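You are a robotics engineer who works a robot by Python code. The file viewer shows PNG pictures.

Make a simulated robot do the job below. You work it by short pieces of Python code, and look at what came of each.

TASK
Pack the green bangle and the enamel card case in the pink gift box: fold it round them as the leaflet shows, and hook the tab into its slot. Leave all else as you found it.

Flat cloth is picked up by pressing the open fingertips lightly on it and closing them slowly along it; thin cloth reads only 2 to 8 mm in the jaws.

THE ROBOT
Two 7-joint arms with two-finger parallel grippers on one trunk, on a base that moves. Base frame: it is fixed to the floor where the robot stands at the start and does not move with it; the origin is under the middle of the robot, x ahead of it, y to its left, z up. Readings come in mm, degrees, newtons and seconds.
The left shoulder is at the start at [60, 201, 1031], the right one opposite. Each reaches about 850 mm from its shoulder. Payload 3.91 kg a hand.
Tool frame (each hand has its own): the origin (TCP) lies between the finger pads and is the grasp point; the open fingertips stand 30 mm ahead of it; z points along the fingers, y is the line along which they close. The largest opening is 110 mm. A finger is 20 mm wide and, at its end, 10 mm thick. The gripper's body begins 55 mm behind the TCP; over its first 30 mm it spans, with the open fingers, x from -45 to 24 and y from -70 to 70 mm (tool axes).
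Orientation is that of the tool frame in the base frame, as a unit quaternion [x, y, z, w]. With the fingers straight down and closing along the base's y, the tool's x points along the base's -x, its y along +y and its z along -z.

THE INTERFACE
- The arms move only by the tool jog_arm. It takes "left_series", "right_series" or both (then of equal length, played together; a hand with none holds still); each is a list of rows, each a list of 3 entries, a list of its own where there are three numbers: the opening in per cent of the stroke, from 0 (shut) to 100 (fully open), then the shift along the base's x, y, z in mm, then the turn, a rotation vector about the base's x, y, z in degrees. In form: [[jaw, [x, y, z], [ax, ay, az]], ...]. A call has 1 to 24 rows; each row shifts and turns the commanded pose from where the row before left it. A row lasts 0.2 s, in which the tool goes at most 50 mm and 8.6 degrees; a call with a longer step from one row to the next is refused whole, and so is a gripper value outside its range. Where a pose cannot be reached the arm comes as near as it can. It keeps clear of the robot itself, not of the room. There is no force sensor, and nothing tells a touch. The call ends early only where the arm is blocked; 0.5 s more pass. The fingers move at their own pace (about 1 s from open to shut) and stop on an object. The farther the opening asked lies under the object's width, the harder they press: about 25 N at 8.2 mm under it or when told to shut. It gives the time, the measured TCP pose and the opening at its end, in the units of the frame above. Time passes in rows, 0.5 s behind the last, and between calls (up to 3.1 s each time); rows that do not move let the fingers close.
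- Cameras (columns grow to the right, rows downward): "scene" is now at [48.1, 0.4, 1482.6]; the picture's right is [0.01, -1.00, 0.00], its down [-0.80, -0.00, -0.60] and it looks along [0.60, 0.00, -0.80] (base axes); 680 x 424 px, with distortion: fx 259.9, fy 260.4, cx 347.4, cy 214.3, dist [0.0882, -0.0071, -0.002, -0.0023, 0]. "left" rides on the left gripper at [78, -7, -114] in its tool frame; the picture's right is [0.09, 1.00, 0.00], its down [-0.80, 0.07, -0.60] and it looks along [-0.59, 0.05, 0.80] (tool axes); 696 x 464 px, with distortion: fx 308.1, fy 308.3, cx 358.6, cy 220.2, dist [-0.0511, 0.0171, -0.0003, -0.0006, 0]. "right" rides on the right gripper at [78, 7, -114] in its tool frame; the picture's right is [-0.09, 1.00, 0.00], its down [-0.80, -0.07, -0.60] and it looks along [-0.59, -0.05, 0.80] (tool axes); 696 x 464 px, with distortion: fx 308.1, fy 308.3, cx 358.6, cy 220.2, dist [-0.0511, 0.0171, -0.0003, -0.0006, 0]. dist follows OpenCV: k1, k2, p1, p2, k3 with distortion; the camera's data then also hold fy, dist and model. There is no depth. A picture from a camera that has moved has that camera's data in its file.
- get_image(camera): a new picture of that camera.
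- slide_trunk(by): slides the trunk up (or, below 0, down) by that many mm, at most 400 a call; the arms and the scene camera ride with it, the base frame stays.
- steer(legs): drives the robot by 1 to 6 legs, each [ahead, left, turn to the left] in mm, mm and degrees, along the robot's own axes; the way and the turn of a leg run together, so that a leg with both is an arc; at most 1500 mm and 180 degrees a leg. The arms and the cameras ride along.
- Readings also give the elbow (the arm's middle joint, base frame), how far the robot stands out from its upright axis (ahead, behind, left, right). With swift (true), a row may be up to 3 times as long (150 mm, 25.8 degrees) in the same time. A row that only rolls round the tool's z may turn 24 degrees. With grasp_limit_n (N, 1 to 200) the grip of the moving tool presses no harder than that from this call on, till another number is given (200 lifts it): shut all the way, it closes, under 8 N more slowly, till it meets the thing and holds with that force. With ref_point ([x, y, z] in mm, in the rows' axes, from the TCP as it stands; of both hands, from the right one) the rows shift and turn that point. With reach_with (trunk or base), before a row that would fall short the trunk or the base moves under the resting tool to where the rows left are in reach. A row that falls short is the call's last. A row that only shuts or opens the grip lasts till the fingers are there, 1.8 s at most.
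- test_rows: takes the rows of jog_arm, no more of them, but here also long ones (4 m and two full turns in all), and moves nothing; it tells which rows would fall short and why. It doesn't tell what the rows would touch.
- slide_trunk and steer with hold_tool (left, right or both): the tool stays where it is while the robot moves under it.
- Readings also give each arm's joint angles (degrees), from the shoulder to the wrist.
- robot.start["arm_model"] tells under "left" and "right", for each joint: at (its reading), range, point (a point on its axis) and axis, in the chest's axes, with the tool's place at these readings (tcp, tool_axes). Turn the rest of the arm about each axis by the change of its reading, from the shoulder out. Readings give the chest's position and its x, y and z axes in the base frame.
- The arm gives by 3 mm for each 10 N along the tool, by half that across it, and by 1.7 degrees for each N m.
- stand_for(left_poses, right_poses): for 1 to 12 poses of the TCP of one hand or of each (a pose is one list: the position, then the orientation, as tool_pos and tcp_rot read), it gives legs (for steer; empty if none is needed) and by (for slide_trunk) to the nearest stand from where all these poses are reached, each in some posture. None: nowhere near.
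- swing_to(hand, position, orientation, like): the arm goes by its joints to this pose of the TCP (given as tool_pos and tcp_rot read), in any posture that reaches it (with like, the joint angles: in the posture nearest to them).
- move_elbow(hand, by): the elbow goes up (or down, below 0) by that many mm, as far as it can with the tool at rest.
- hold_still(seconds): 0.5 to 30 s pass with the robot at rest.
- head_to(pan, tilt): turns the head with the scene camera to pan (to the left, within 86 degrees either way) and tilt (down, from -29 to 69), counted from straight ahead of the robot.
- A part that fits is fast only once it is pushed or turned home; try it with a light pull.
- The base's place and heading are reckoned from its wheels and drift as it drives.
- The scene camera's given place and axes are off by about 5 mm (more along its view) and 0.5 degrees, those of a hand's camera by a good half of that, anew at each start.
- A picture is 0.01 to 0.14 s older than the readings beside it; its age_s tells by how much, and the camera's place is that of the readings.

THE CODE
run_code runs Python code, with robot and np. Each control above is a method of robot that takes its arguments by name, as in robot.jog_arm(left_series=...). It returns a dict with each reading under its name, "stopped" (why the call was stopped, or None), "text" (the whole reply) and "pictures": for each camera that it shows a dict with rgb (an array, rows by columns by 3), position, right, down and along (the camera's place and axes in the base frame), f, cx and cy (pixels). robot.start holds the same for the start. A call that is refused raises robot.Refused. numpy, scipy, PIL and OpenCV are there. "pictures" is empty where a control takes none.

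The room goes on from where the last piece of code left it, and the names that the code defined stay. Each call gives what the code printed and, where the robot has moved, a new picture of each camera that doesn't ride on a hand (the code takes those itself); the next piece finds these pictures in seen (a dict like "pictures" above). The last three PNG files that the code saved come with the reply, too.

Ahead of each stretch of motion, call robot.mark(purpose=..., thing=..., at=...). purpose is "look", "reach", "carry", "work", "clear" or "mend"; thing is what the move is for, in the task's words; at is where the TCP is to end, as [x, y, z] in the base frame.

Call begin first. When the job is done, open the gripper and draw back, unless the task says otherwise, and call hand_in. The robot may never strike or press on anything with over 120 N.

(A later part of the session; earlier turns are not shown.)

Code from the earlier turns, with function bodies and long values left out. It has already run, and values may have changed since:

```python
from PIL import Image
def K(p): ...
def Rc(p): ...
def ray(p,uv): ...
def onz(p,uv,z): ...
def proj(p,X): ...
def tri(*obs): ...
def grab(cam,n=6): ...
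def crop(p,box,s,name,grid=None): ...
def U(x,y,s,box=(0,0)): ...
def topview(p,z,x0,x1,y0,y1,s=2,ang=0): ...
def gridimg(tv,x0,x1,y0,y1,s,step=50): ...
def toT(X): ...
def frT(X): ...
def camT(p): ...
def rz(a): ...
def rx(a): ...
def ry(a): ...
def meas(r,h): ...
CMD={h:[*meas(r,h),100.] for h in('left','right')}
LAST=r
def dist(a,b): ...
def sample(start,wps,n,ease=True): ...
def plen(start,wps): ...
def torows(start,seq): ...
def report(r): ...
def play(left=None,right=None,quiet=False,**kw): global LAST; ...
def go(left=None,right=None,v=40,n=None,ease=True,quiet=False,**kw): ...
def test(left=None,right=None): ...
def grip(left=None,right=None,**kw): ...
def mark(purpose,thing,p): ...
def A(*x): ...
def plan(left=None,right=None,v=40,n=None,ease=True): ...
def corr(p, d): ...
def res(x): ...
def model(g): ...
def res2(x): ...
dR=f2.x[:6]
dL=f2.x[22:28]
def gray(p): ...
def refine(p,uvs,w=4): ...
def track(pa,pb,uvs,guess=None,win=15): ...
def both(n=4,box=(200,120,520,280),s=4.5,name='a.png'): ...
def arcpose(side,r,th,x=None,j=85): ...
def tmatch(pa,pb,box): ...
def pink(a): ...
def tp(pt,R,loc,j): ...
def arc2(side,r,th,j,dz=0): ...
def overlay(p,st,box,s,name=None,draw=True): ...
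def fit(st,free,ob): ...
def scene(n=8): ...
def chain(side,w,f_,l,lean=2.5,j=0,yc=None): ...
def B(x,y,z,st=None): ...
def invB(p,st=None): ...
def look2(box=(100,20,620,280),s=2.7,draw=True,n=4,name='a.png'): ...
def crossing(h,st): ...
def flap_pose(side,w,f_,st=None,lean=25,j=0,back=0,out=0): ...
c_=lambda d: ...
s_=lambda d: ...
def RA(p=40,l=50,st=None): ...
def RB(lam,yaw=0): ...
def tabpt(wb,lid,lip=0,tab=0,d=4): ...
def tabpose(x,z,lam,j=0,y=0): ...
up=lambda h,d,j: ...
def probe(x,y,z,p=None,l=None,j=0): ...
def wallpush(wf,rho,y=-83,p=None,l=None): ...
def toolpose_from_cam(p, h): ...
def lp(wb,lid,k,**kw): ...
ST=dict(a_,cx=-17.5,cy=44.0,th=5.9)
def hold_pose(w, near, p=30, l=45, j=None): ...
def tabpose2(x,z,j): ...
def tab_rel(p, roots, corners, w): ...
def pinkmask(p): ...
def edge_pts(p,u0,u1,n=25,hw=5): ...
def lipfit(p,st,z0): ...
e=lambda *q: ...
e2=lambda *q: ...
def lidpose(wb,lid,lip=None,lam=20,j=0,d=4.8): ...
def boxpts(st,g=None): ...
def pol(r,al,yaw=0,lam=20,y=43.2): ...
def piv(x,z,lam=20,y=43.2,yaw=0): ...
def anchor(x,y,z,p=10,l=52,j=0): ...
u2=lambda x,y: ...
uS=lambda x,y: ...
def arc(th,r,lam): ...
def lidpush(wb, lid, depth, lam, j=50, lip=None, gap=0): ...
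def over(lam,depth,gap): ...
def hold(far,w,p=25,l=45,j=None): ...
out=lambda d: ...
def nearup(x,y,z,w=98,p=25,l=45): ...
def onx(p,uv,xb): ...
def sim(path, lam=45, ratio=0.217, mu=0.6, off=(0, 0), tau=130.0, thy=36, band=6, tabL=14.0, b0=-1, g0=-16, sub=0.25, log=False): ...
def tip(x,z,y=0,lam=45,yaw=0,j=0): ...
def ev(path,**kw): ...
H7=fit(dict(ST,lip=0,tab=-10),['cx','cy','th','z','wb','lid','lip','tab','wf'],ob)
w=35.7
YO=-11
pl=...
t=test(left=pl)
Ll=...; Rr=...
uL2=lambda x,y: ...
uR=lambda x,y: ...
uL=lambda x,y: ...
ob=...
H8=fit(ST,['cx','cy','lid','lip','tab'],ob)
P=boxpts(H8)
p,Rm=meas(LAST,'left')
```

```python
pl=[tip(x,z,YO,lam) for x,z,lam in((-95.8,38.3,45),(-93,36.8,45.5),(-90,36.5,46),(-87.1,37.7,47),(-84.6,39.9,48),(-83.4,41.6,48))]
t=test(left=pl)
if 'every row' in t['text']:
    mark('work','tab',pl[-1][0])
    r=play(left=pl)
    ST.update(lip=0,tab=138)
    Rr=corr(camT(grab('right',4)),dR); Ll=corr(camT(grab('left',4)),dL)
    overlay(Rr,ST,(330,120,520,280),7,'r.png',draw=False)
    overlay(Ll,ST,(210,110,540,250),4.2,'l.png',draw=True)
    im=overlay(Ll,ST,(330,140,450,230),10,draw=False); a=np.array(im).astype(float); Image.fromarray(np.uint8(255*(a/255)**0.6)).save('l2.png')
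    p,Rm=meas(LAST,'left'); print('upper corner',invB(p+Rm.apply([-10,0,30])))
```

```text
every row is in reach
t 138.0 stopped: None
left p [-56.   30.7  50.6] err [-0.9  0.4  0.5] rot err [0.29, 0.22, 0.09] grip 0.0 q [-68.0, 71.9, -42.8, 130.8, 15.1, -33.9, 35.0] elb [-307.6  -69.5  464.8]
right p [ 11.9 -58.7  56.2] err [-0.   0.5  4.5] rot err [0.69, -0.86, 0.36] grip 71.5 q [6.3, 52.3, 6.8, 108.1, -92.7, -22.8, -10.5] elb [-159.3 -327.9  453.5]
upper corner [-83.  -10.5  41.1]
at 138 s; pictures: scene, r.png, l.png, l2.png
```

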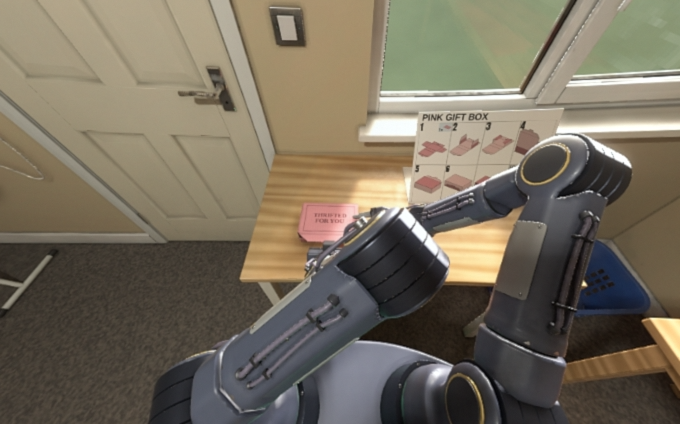

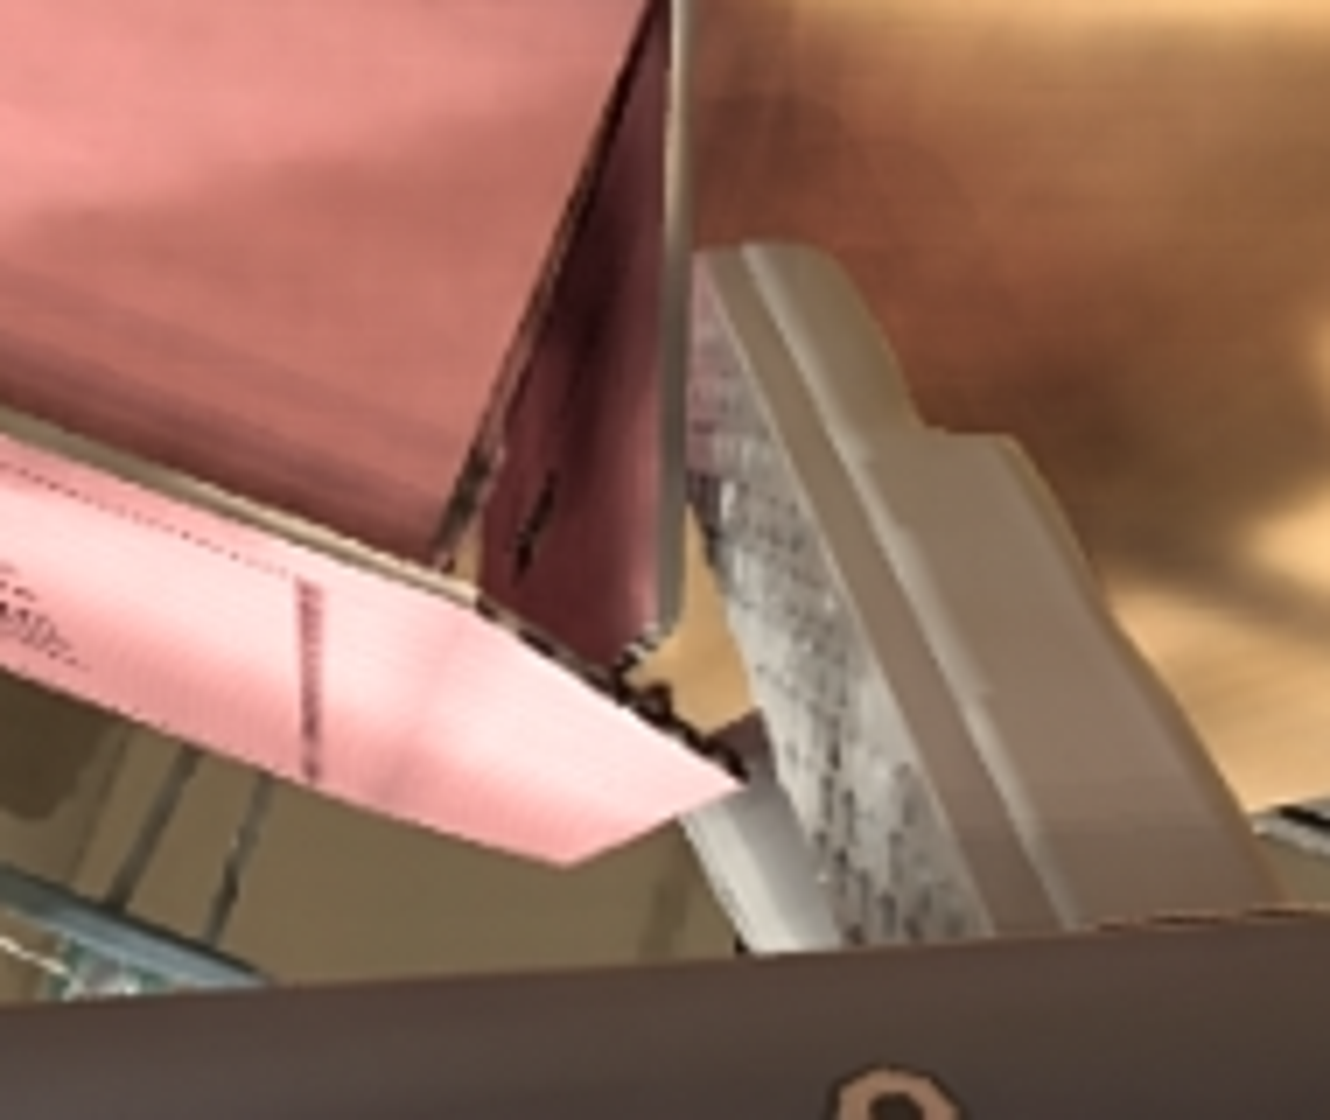

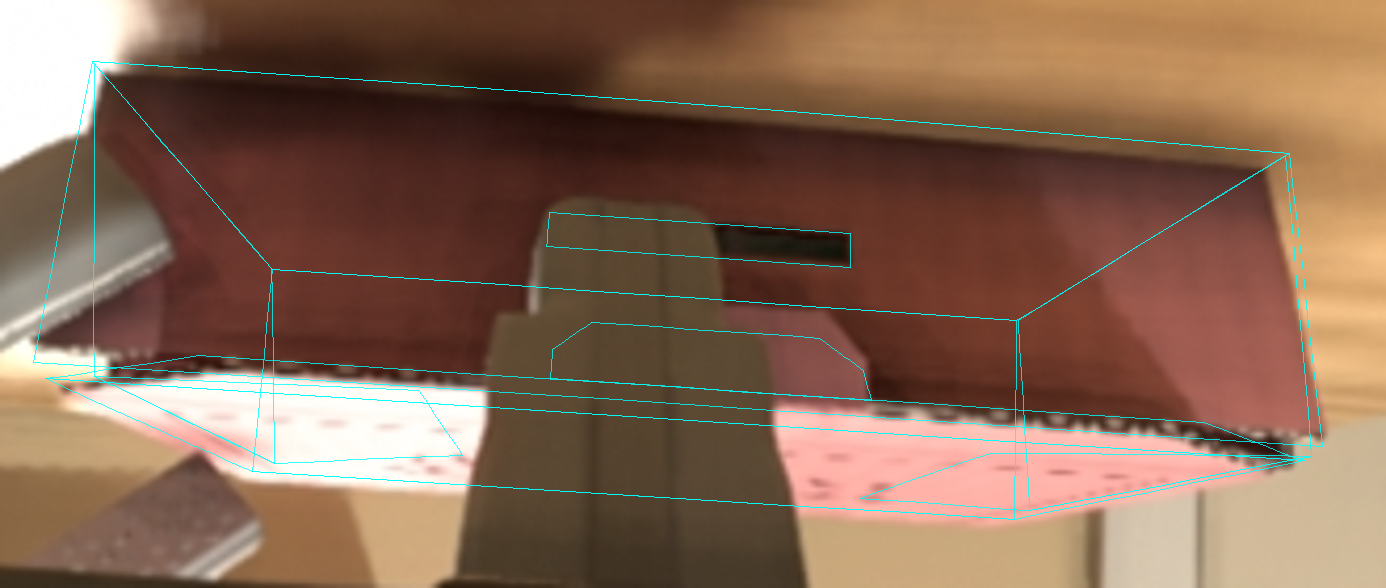

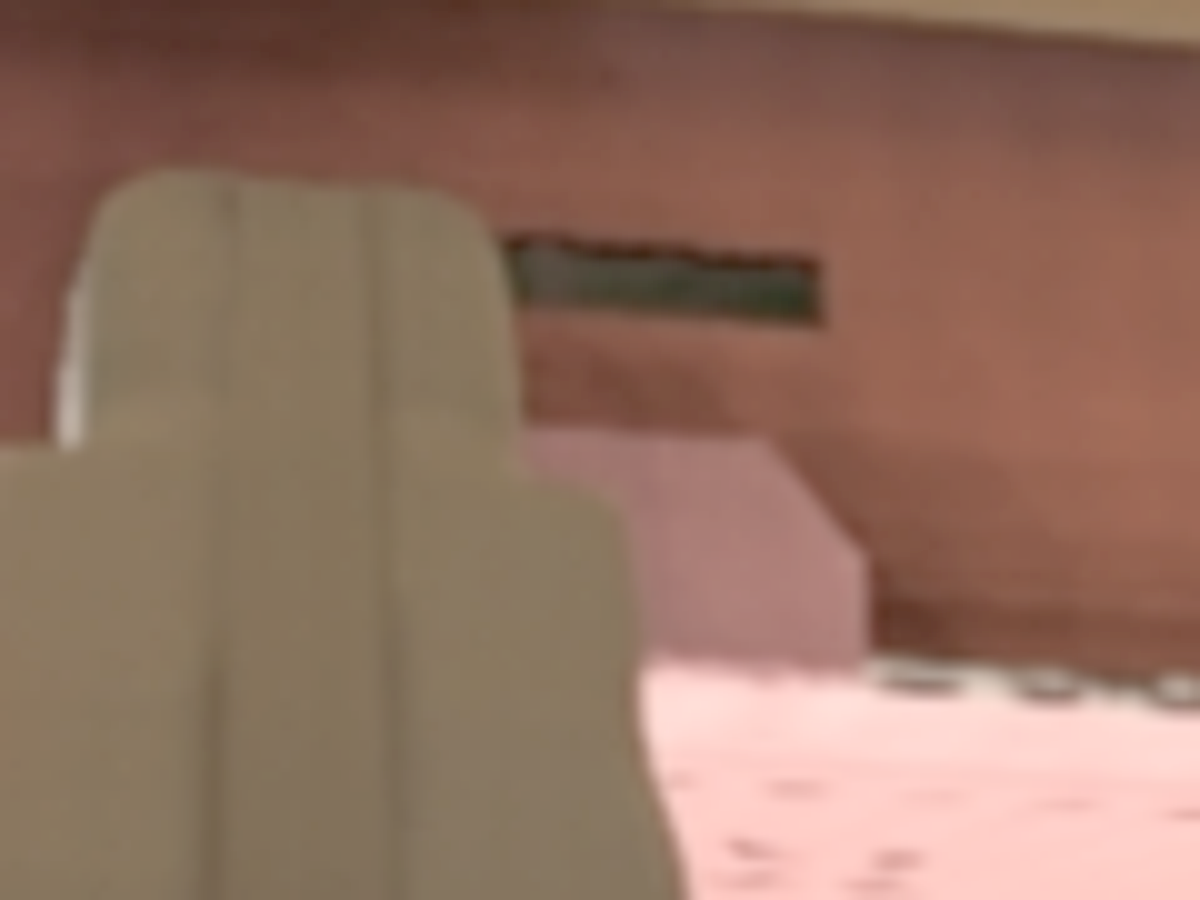

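```python
ob=[(Ll,'ttL',uL2(765,437)),(Ll,'tsL',uL2(866,555)),(Ll,'tbL',uL2(866,664)),(Ll,'s1L',uL2(822,258)),(Ll,'s2L',uL2(824,326)),(Ll,'lipL',uL(1187,433)),(Ll,'lipR',uL(213,372)),(Ll,'lidR',uL(64,392)),(Ll,'lidL',uL(1290,468)),
(Ll,'bNR',uL(104,73)),(Ll,'bNL',uL(1268,168)),(Ll,'fwR',uL(30,342)),(Ll,'fwL',uL(1325,435)),
(Rr,'lipL',uR(568,866)),(Rr,'lidR',uR(474,608)),(Rr,'lipR',uR(743,785)),(Rr,'fwR',uR(670,630))]
H9=fit(dict(ST,tab=105),['cx','cy','th','z','wb','lid','lip','tab','wf'],ob)
P=boxpts(H9); print({k:np.round(invB(P[k],H9),1).tolist() for k in('lidL','tbL','tsL','ttL','fwR')})
p,Rm=meas(LAST,'left'); print('upper corner',invB(p+Rm.apply([-10,0,30]),H9))
p,Rm=meas(LAST,'right'); w=35.7; print(invB(p+Rm.apply([10,-w,30]),H9),invB(p+Rm.apply([10,w,30]),H9),invB(p+Rm.apply([-10,w,30]),H9))
overlay(Rr,H9,(150,30,540,290),3.5,'r.png',draw=True)
```

```text
{'cx': 60.4, 'cy': 41.3, 'th': -0.7, 'z': -2.8, 'wb': 91.7, 'lid': 88.4, 'lip': 1.5, 'tab': 105.1, 'wf': 70.6} res [0.9, -0.1, -0.3, 0.9, 0.2, 1.7, 0.6, 0.4, 0.8, 0.9, 0.1, 0.3, 0.5, -1.1, -1.4, -0.2, -1.7, 1.2, -0.5, 0.0, 0.6, 0.3, -0.7, 0.9, 1.7, 0.2, 0.0, 0.1, -0.0, -1.0, 1.5, -1.3, -0.2, -2.5]
{'lidL': [-63.9, 90.6, 48.7], 'tbL': [-89.9, 19.7, 48.0], 'tsL': [-87.8, 19.7, 41.3], 'ttL': [-85.7, 15.0, 34.1], 'fwR': [-76.3, -90.6, 44.6]}
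upper corner [-87.3 -11.4  40.6]
[ -3.1 -85.5  49.3] [-67.4 -86.3  18.1] [-73.8 -72.4  31. ]
at 138 s; pictures: r.png
```

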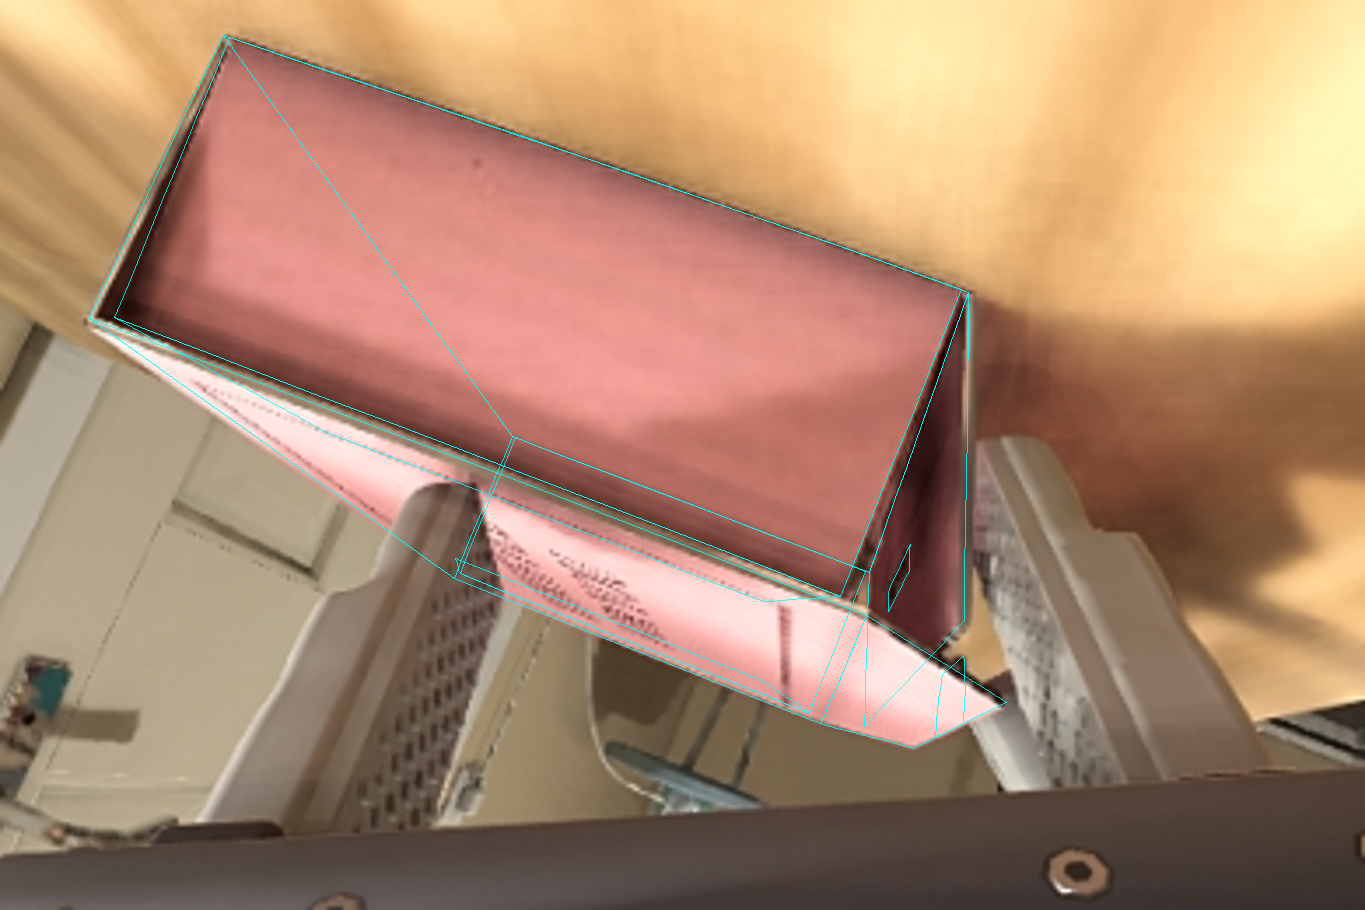

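```python
def ony(p,uv,yb,st=None):
    st=st or ST; o,d=ray(p,uv); o2=invB(o,st); d2=rz(-st['th']).apply(d); return o2+d2*(yb-o2[1])/d2[1]
for nm,uv in(('wall in',(590,632)),('wall out',(612,645)),('lid under',(520,597)),('lid top',(520,614)),('lid under mid',(0,405)),('lid top mid',(0,428))): print(nm,ony(Rr,uR(*uv),-90.3,H7))
Rr=corr(camT(grab('right',12)),dR)
im=overlay(Rr,H9,(360,170,450,230),15,draw=False); a=np.array(im).astype(float); Image.fromarray(np.uint8(255*(a/255)**0.7)).save('r.png')
im=overlay(Rr,H9,(170,70,260,150),13,draw=False); a=np.array(im).astype(float); Image.fromarray(np.uint8(255*(a/255)**0.6)).save('r2.png')
```

```text
wall in [-68.8 -90.3  48.4]
wall out [-70.5 -90.3  48.7]
lid under [-63.6 -90.3  47.9]
lid top [-64.  -90.3  49. ]
lid under mid [-25.3 -90.3  48.4]
lid top mid [-25.9 -90.3  49.9]
at 138 s; pictures: r.png, r2.png
```

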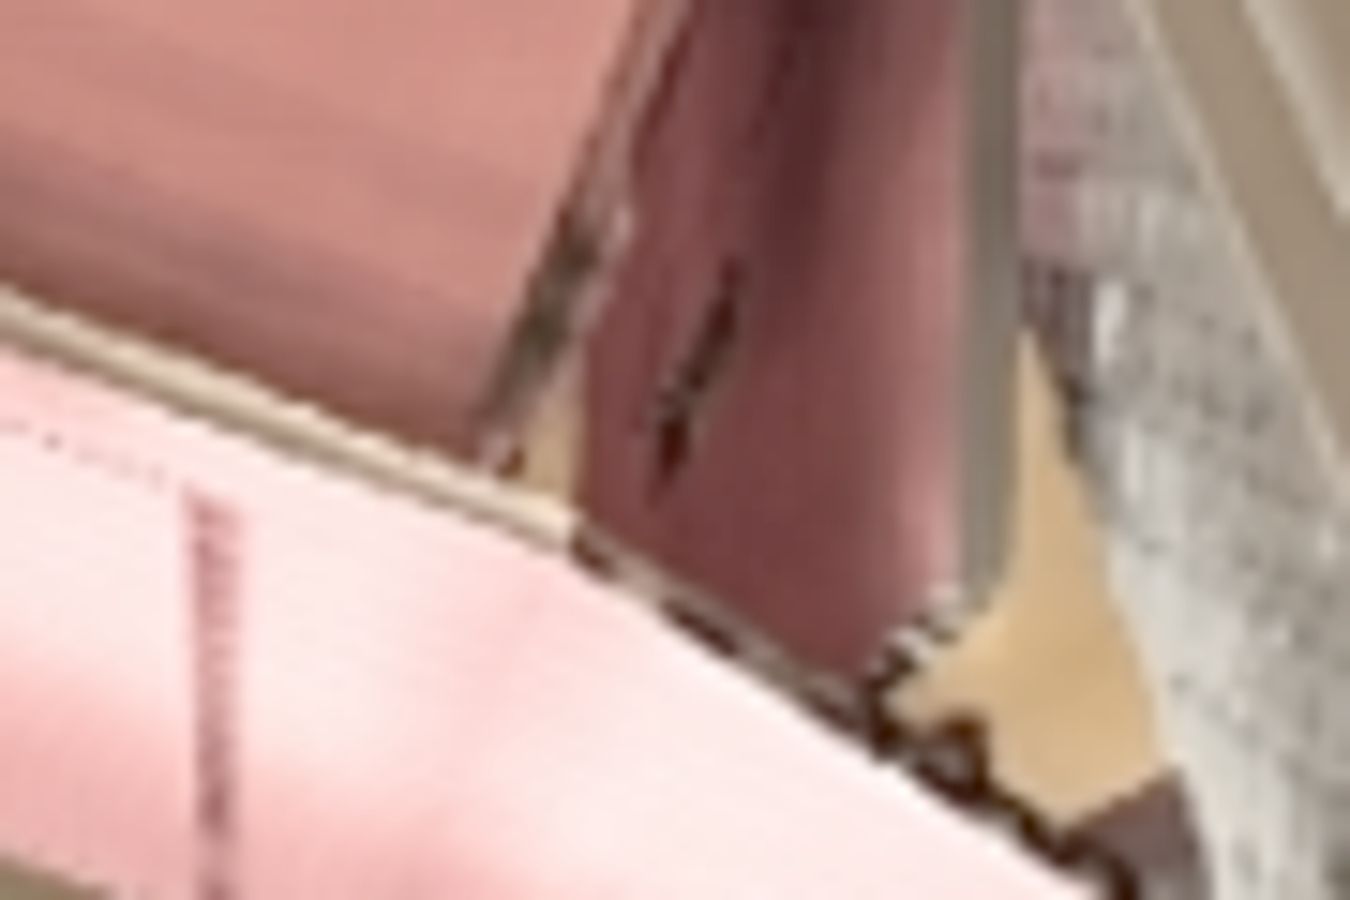

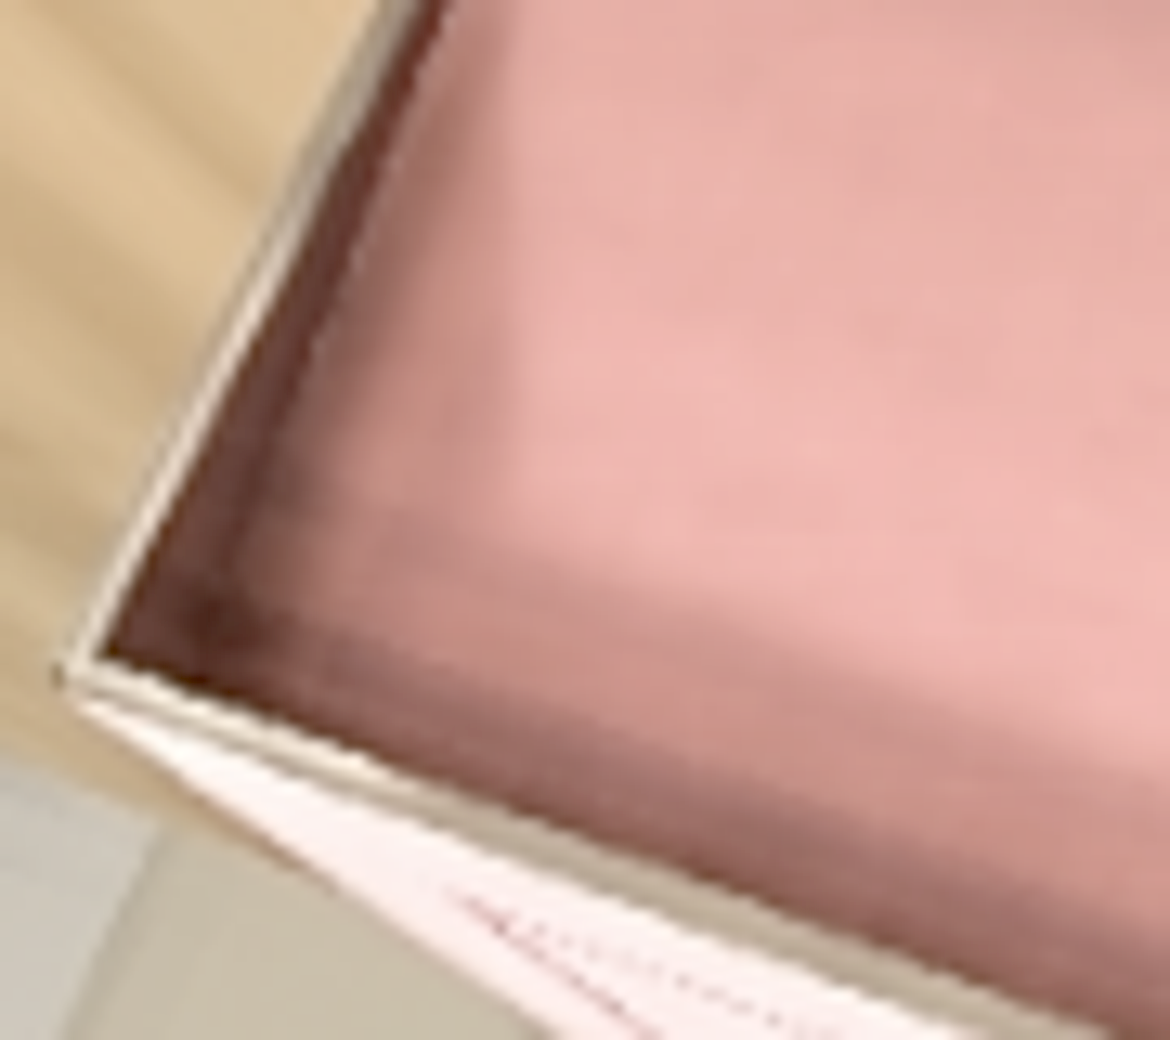

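```python
pR,RR_,jR=CMD['right']; pL,RL_,_=CMD['left']
dRr=A(0.35,0.8,-2.5)
pr=[[pR+dRr*k,RR_,jR] for k in(.6,1,1,1,1)]
pl=[[pL+A(dx,0,dz),RL_,0] for dx,dz in((0,0),(0,0),(1.8,.4),(3.3,1.2),(4.4,2.2))]
mark('work','tab',pl[-1][0])
r=play(left=pl,right=pr)
ST.update(H9); ST.update(z=-3.1,lip=-2,tab=138)
Rr=corr(camT(grab('right',6)),dR); Ll=corr(camT(grab('left',6)),dL)
overlay(Rr,ST,(330,120,520,280),7,'r.png',draw=False)
overlay(Ll,ST,(210,110,540,250),4.2,'l.png',draw=True)
im=overlay(Ll,ST,(330,140,450,230),10,draw=False); a=np.array(im).astype(float); Image.fromarray(np.uint8(255*(a/255)**0.6)).save('l2.png')
p,Rm=meas(LAST,'left'); print('upper corner',invB(p+Rm.apply([-10,0,30])))
```

```text
t 139.3 stopped: None
left p [-52.4  30.8  52.1] err [-1.7  0.4 -0.2] rot err [0.27, 0.32, 0.08] grip 0.0 q [-67.5, 71.4, -43.2, 130.1, 14.5, -33.1, 34.6] elb [-304.3  -70.7  473.2]
right p [ 11.5 -57.4  55.5] err [-0.7  0.9  6.3] rot err [0.94, -1.37, 0.26] grip 71.5 q [6.6, 52.5, 7.0, 108.1, -92.0, -22.9, -11.6] elb [-155.1 -326.   450.8]
upper corner [-83.8 -11.3  42.4]
at 139 s; pictures: scene, r.png, l.png, l2.png
```

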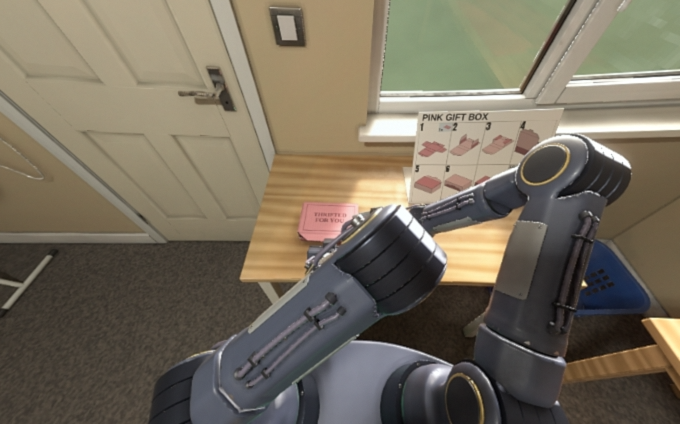

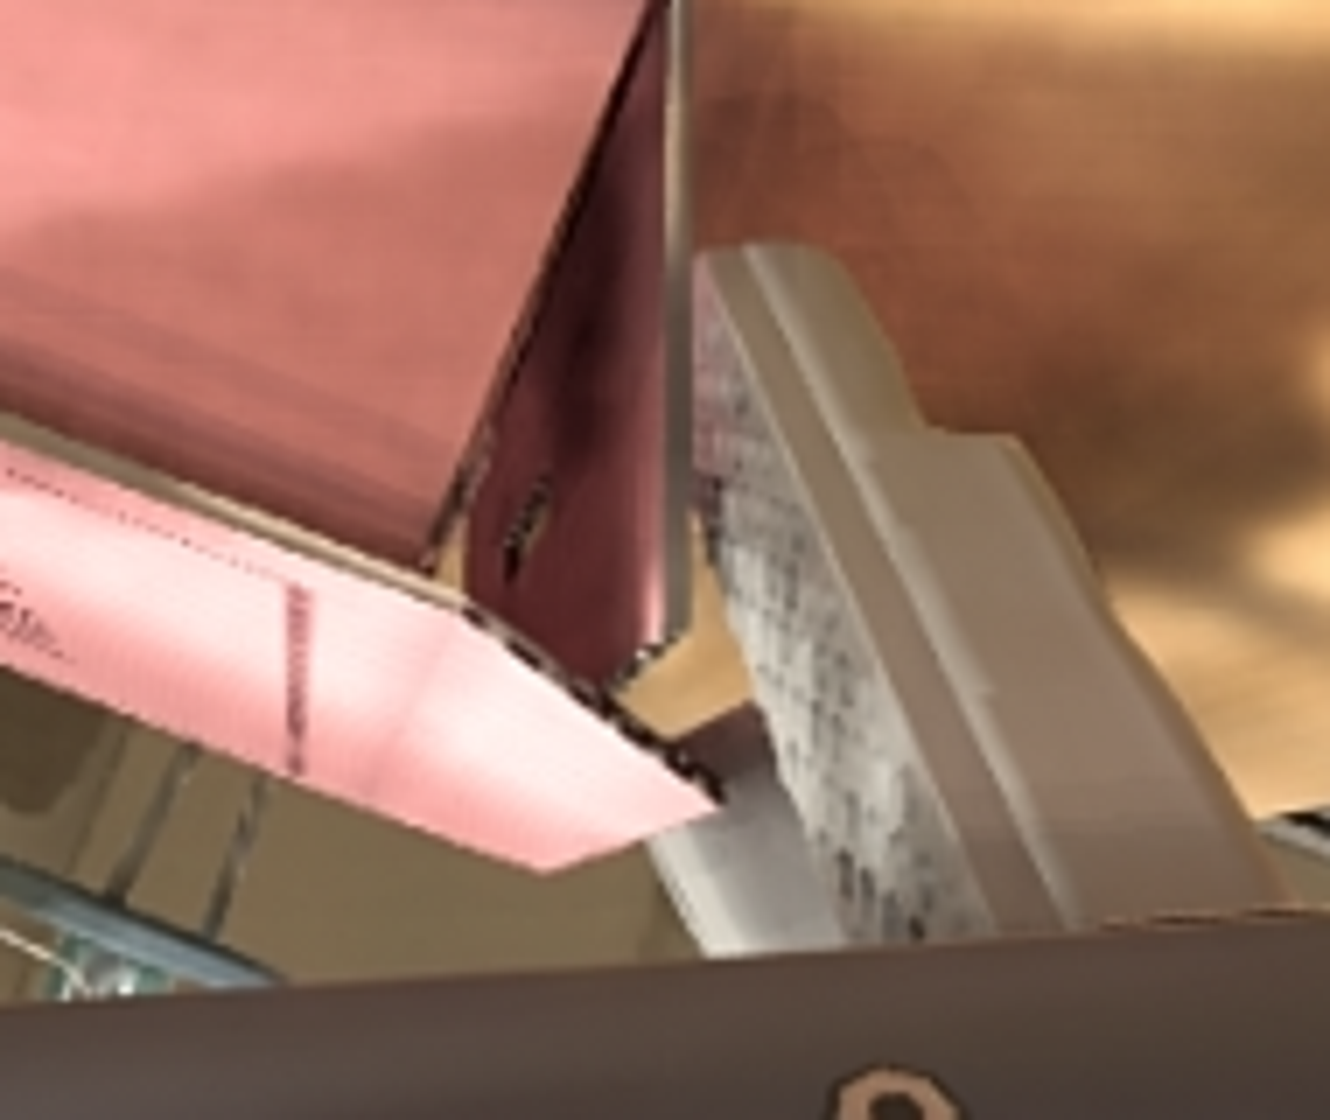

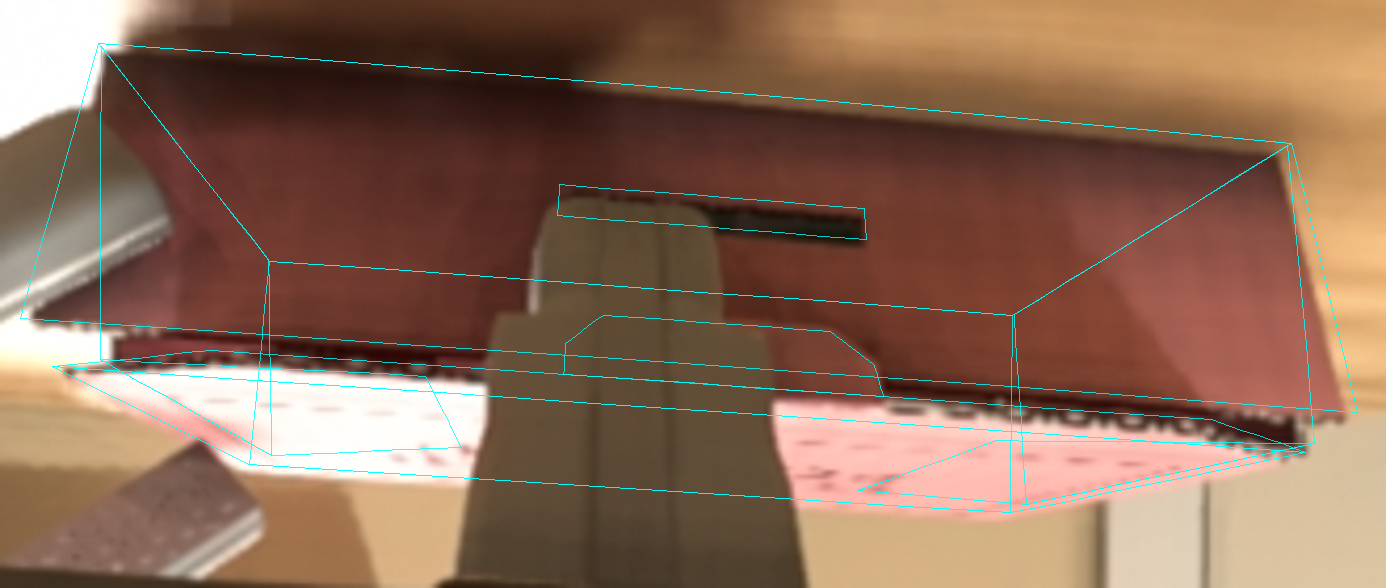

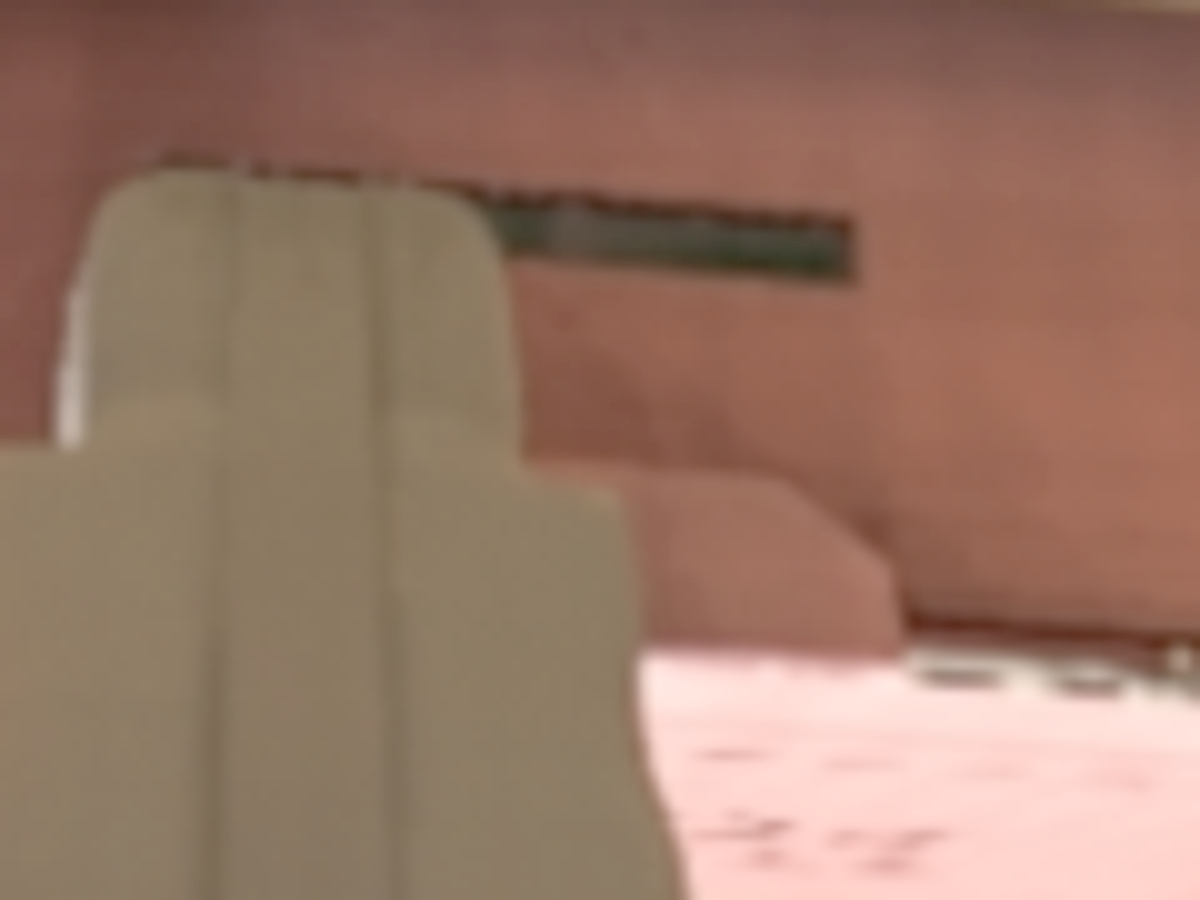

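```python
ob=[(Ll,'ttL',uL2(782,478)),(Ll,'tsL',uL2(892,568)),(Ll,'tbL',uL2(903,650)),(Ll,'s1L',uL2(853,214)),(Ll,'s2L',uL2(856,282)),(Ll,'lipL',uL(1205,430)),(Ll,'lipR',uL(210,366)),(Ll,'lidR',uL(64,374)),(Ll,'lidL',uL(1304,456)),
(Ll,'bNR',uL(106,53)),(Ll,'bNL',uL(1278,156)),(Ll,'fwR',uL(30,317)),(Ll,'fwL',uL(1345,415)),
(Rr,'lipL',uR(543,876)),(Rr,'lidR',uR(461,613)),(Rr,'lipR',uR(720,806)),(Rr,'fwR',uR(678,636))]
H10=fit(ST,['cx','cy','th','z','wb','lid','lip','tab','wf'],ob)
P=boxpts(H10); print({k:np.round(invB(P[k],H10),1).tolist() for k in('lidL','tbL','tsL','ttL','fwR')})
p,Rm=meas(LAST,'left'); print('upper corner',invB(p+Rm.apply([-10,0,30]),H10))
p,Rm=meas(LAST,'right'); w=35.7; print(invB(p+Rm.apply([10,-w,30]),H10),invB(p+Rm.apply([10,w,30]),H10),invB(p+Rm.apply([-10,w,30]),H10))
```

```text
{'cx': 63.1, 'cy': 41.1, 'th': -1.2, 'z': -2.4, 'wb': 92.2, 'lid': 88.0, 'lip': -2.6, 'tab': 127.2, 'wf': 68.6} res [0.5, -0.3, -0.6, 0.8, -0.1, 2.0, 0.2, 0.3, 0.5, 0.6, -0.2, 0.0, 2.3, -1.3, -1.2, -0.1, -1.9, 0.7, -0.3, 0.2, 0.6, -0.0, -1.1, 0.8, 1.6, 0.2, 0.6, 0.2, -0.0, -0.6, 1.6, -0.3, -0.4, -2.1]
{'lidL': [-64.3, 90.6, 48.6], 'tbL': [-90.3, 19.7, 49.7], 'tsL': [-86.3, 19.7, 44.0], 'ttL': [-82.0, 15.0, 37.8], 'fwR': [-77.9, -90.6, 44.0]}
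upper corner [-86.4 -11.9  41.7]
[ -5.3 -84.1  48.6] [-69.3 -85.2  16.9] [-75.9 -71.4  29.8]
at 139 s; pictures: none, as the robot has not moved
```

```python
pL,RL_,_=CMD['left']
pl=[[pL+A(dx,0,dz),RL_,0] for dx,dz in((0.5,1.2),(0.9,2.3))]
mark('work','tab',pl[-1][0])
r=play(left=pl)
ST.update(H10); ST.update(z=-2.8,lip=-5,tab=138)
Rr=corr(camT(grab('right',6)),dR); Ll=corr(camT(grab('left',6)),dL)
overlay(Rr,ST,(330,120,520,280),7,'r.png',draw=False)
overlay(Ll,ST,(210,110,540,250),4.2,'l.png',draw=True)
im=overlay(Ll,ST,(330,140,450,230),10,draw=False); a=np.array(im).astype(float); Image.fromarray(np.uint8(np.clip(255*(a/200)**0.8,0,255))).save('l2.png')
p,Rm=meas(LAST,'left'); print('upper corner',invB(p+Rm.apply([-10,0,30])))
```

```text
t 140.0 stopped: None
left p [-51.3  30.6  54.4] err [-1.5  0.3 -0.2] rot err [0.27, 0.32, 0.08] grip 0.0 q [-67.7, 70.9, -43.4, 130.1, 14.5, -32.6, 34.4] elb [-304.5  -68.3  476.2]
right p [ 11.6 -57.5  55.5] err [-0.7  0.9  6.3] rot err [0.88, -1.3, 0.46] grip 71.3 q [6.6, 52.5, 7.0, 108.1, -91.9, -22.8, -11.7] elb [-155.1 -326.   450.8]
upper corner [-85.3 -12.   44.4]
at 140 s; pictures: scene, r.png, l.png, l2.png
```

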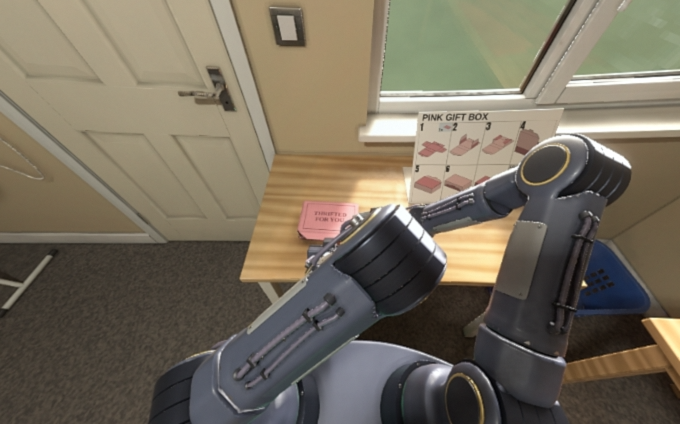

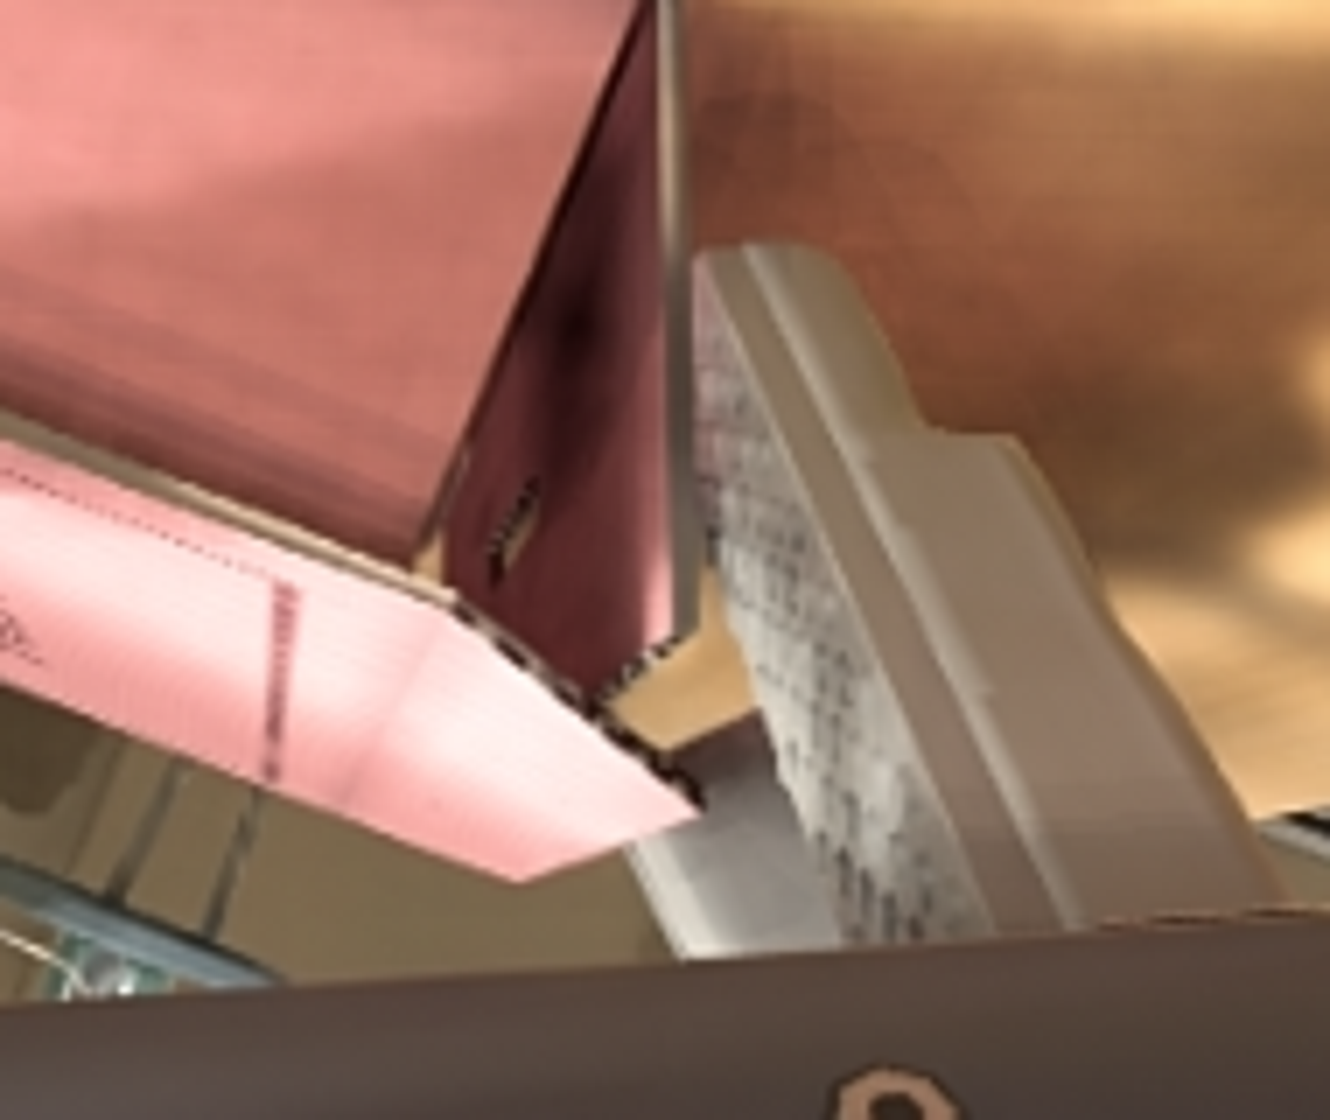

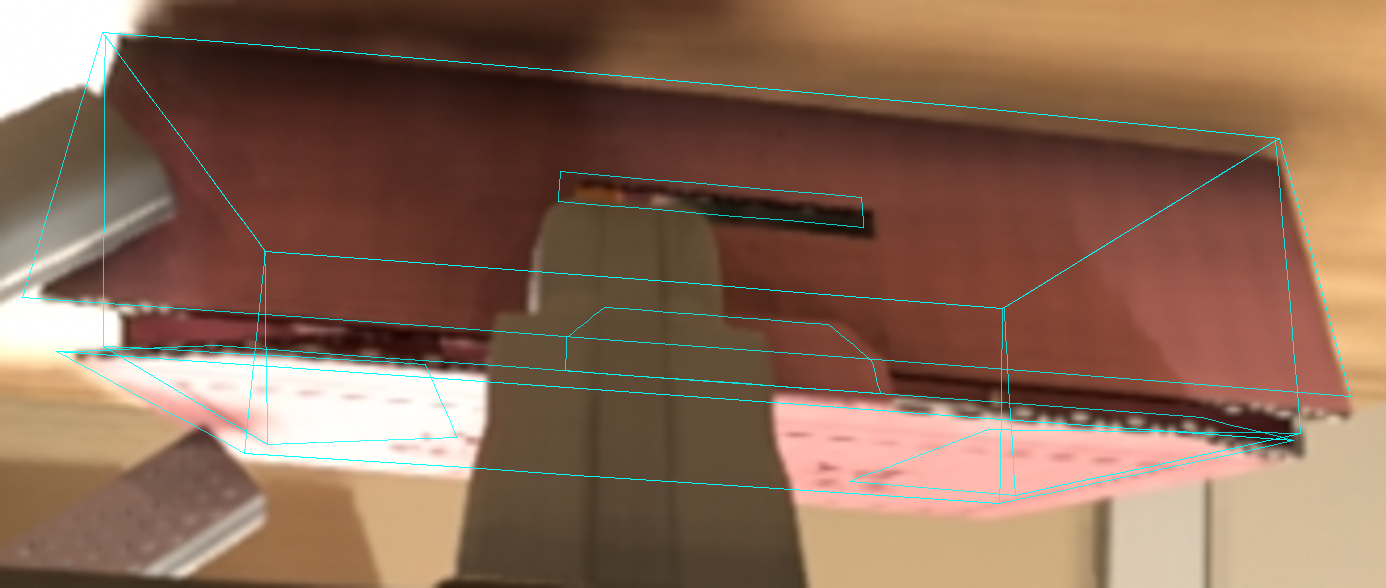

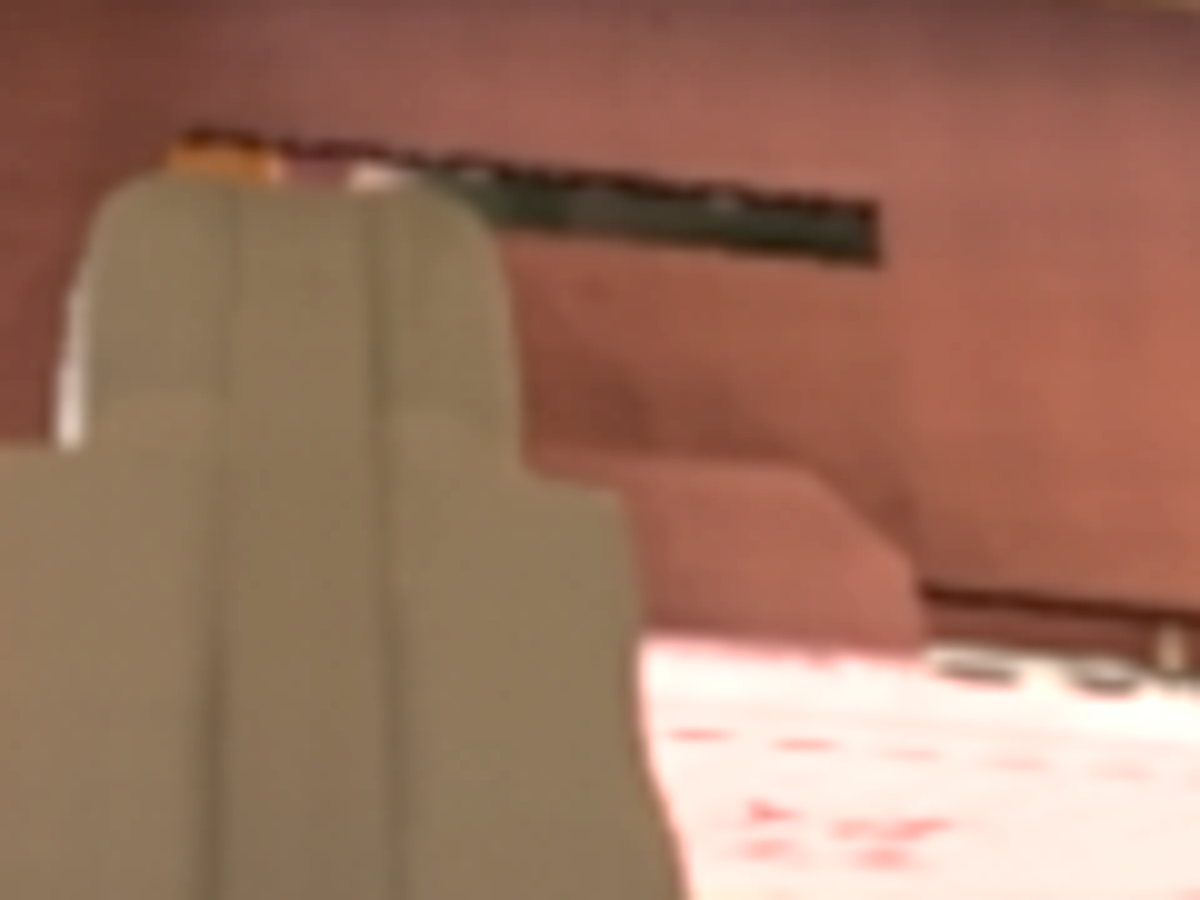

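```python
pL,RL_,_=CMD['left']
pl=[[pL+A(dx,dy,dz),RL_,0] for dx,dy,dz in((-1.5,0,-2.5),(-5,0,-4.5),(-10,-1,-4.5),(-15,-3,-2))]
mark('clear','tab',pl[-1][0])
r=play(left=pl)
ST.update(lip=-2,tab=95,cx=63.8,cy=42)
Rr=corr(camT(grab('right',6)),dR); Ll=corr(camT(grab('left',6)),dL)
overlay(Rr,ST,(330,120,520,280),7,'r.png',draw=False)
overlay(Ll,ST,(210,110,540,250),4.2,'l.png',draw=True)
im=overlay(Ll,ST,(330,140,450,230),10,draw=False); a=np.array(im).astype(float); Image.fromarray(np.uint8(np.clip(255*(a/255)**0.7,0,255))).save('l2.png')
p,Rm=meas(LAST,'left'); print('upper corner',invB(p+Rm.apply([-10,0,30])))
```

```text
t 141.6 stopped: None
left p [-67.2  28.2  53.8] err [-2.4  0.9  1.2] rot err [0.22, 0.05, 0.03] grip 0.0 q [-69.8, 71.9, -42.3, 132.1, 16.9, -34.1, 35.0] elb [-316.   -75.2  470.6]
right p [ 11.6 -57.3  55.4] err [-0.7  1.1  6.2] rot err [0.88, -1.3, 0.46] grip 71.3 q [6.6, 52.5, 7.0, 108.0, -92.0, -22.9, -11.7] elb [-155.1 -326.   450.8]
upper corner [-101.7  -15.7   43.9]
at 142 s; pictures: scene, r.png, l.png, l2.png
```

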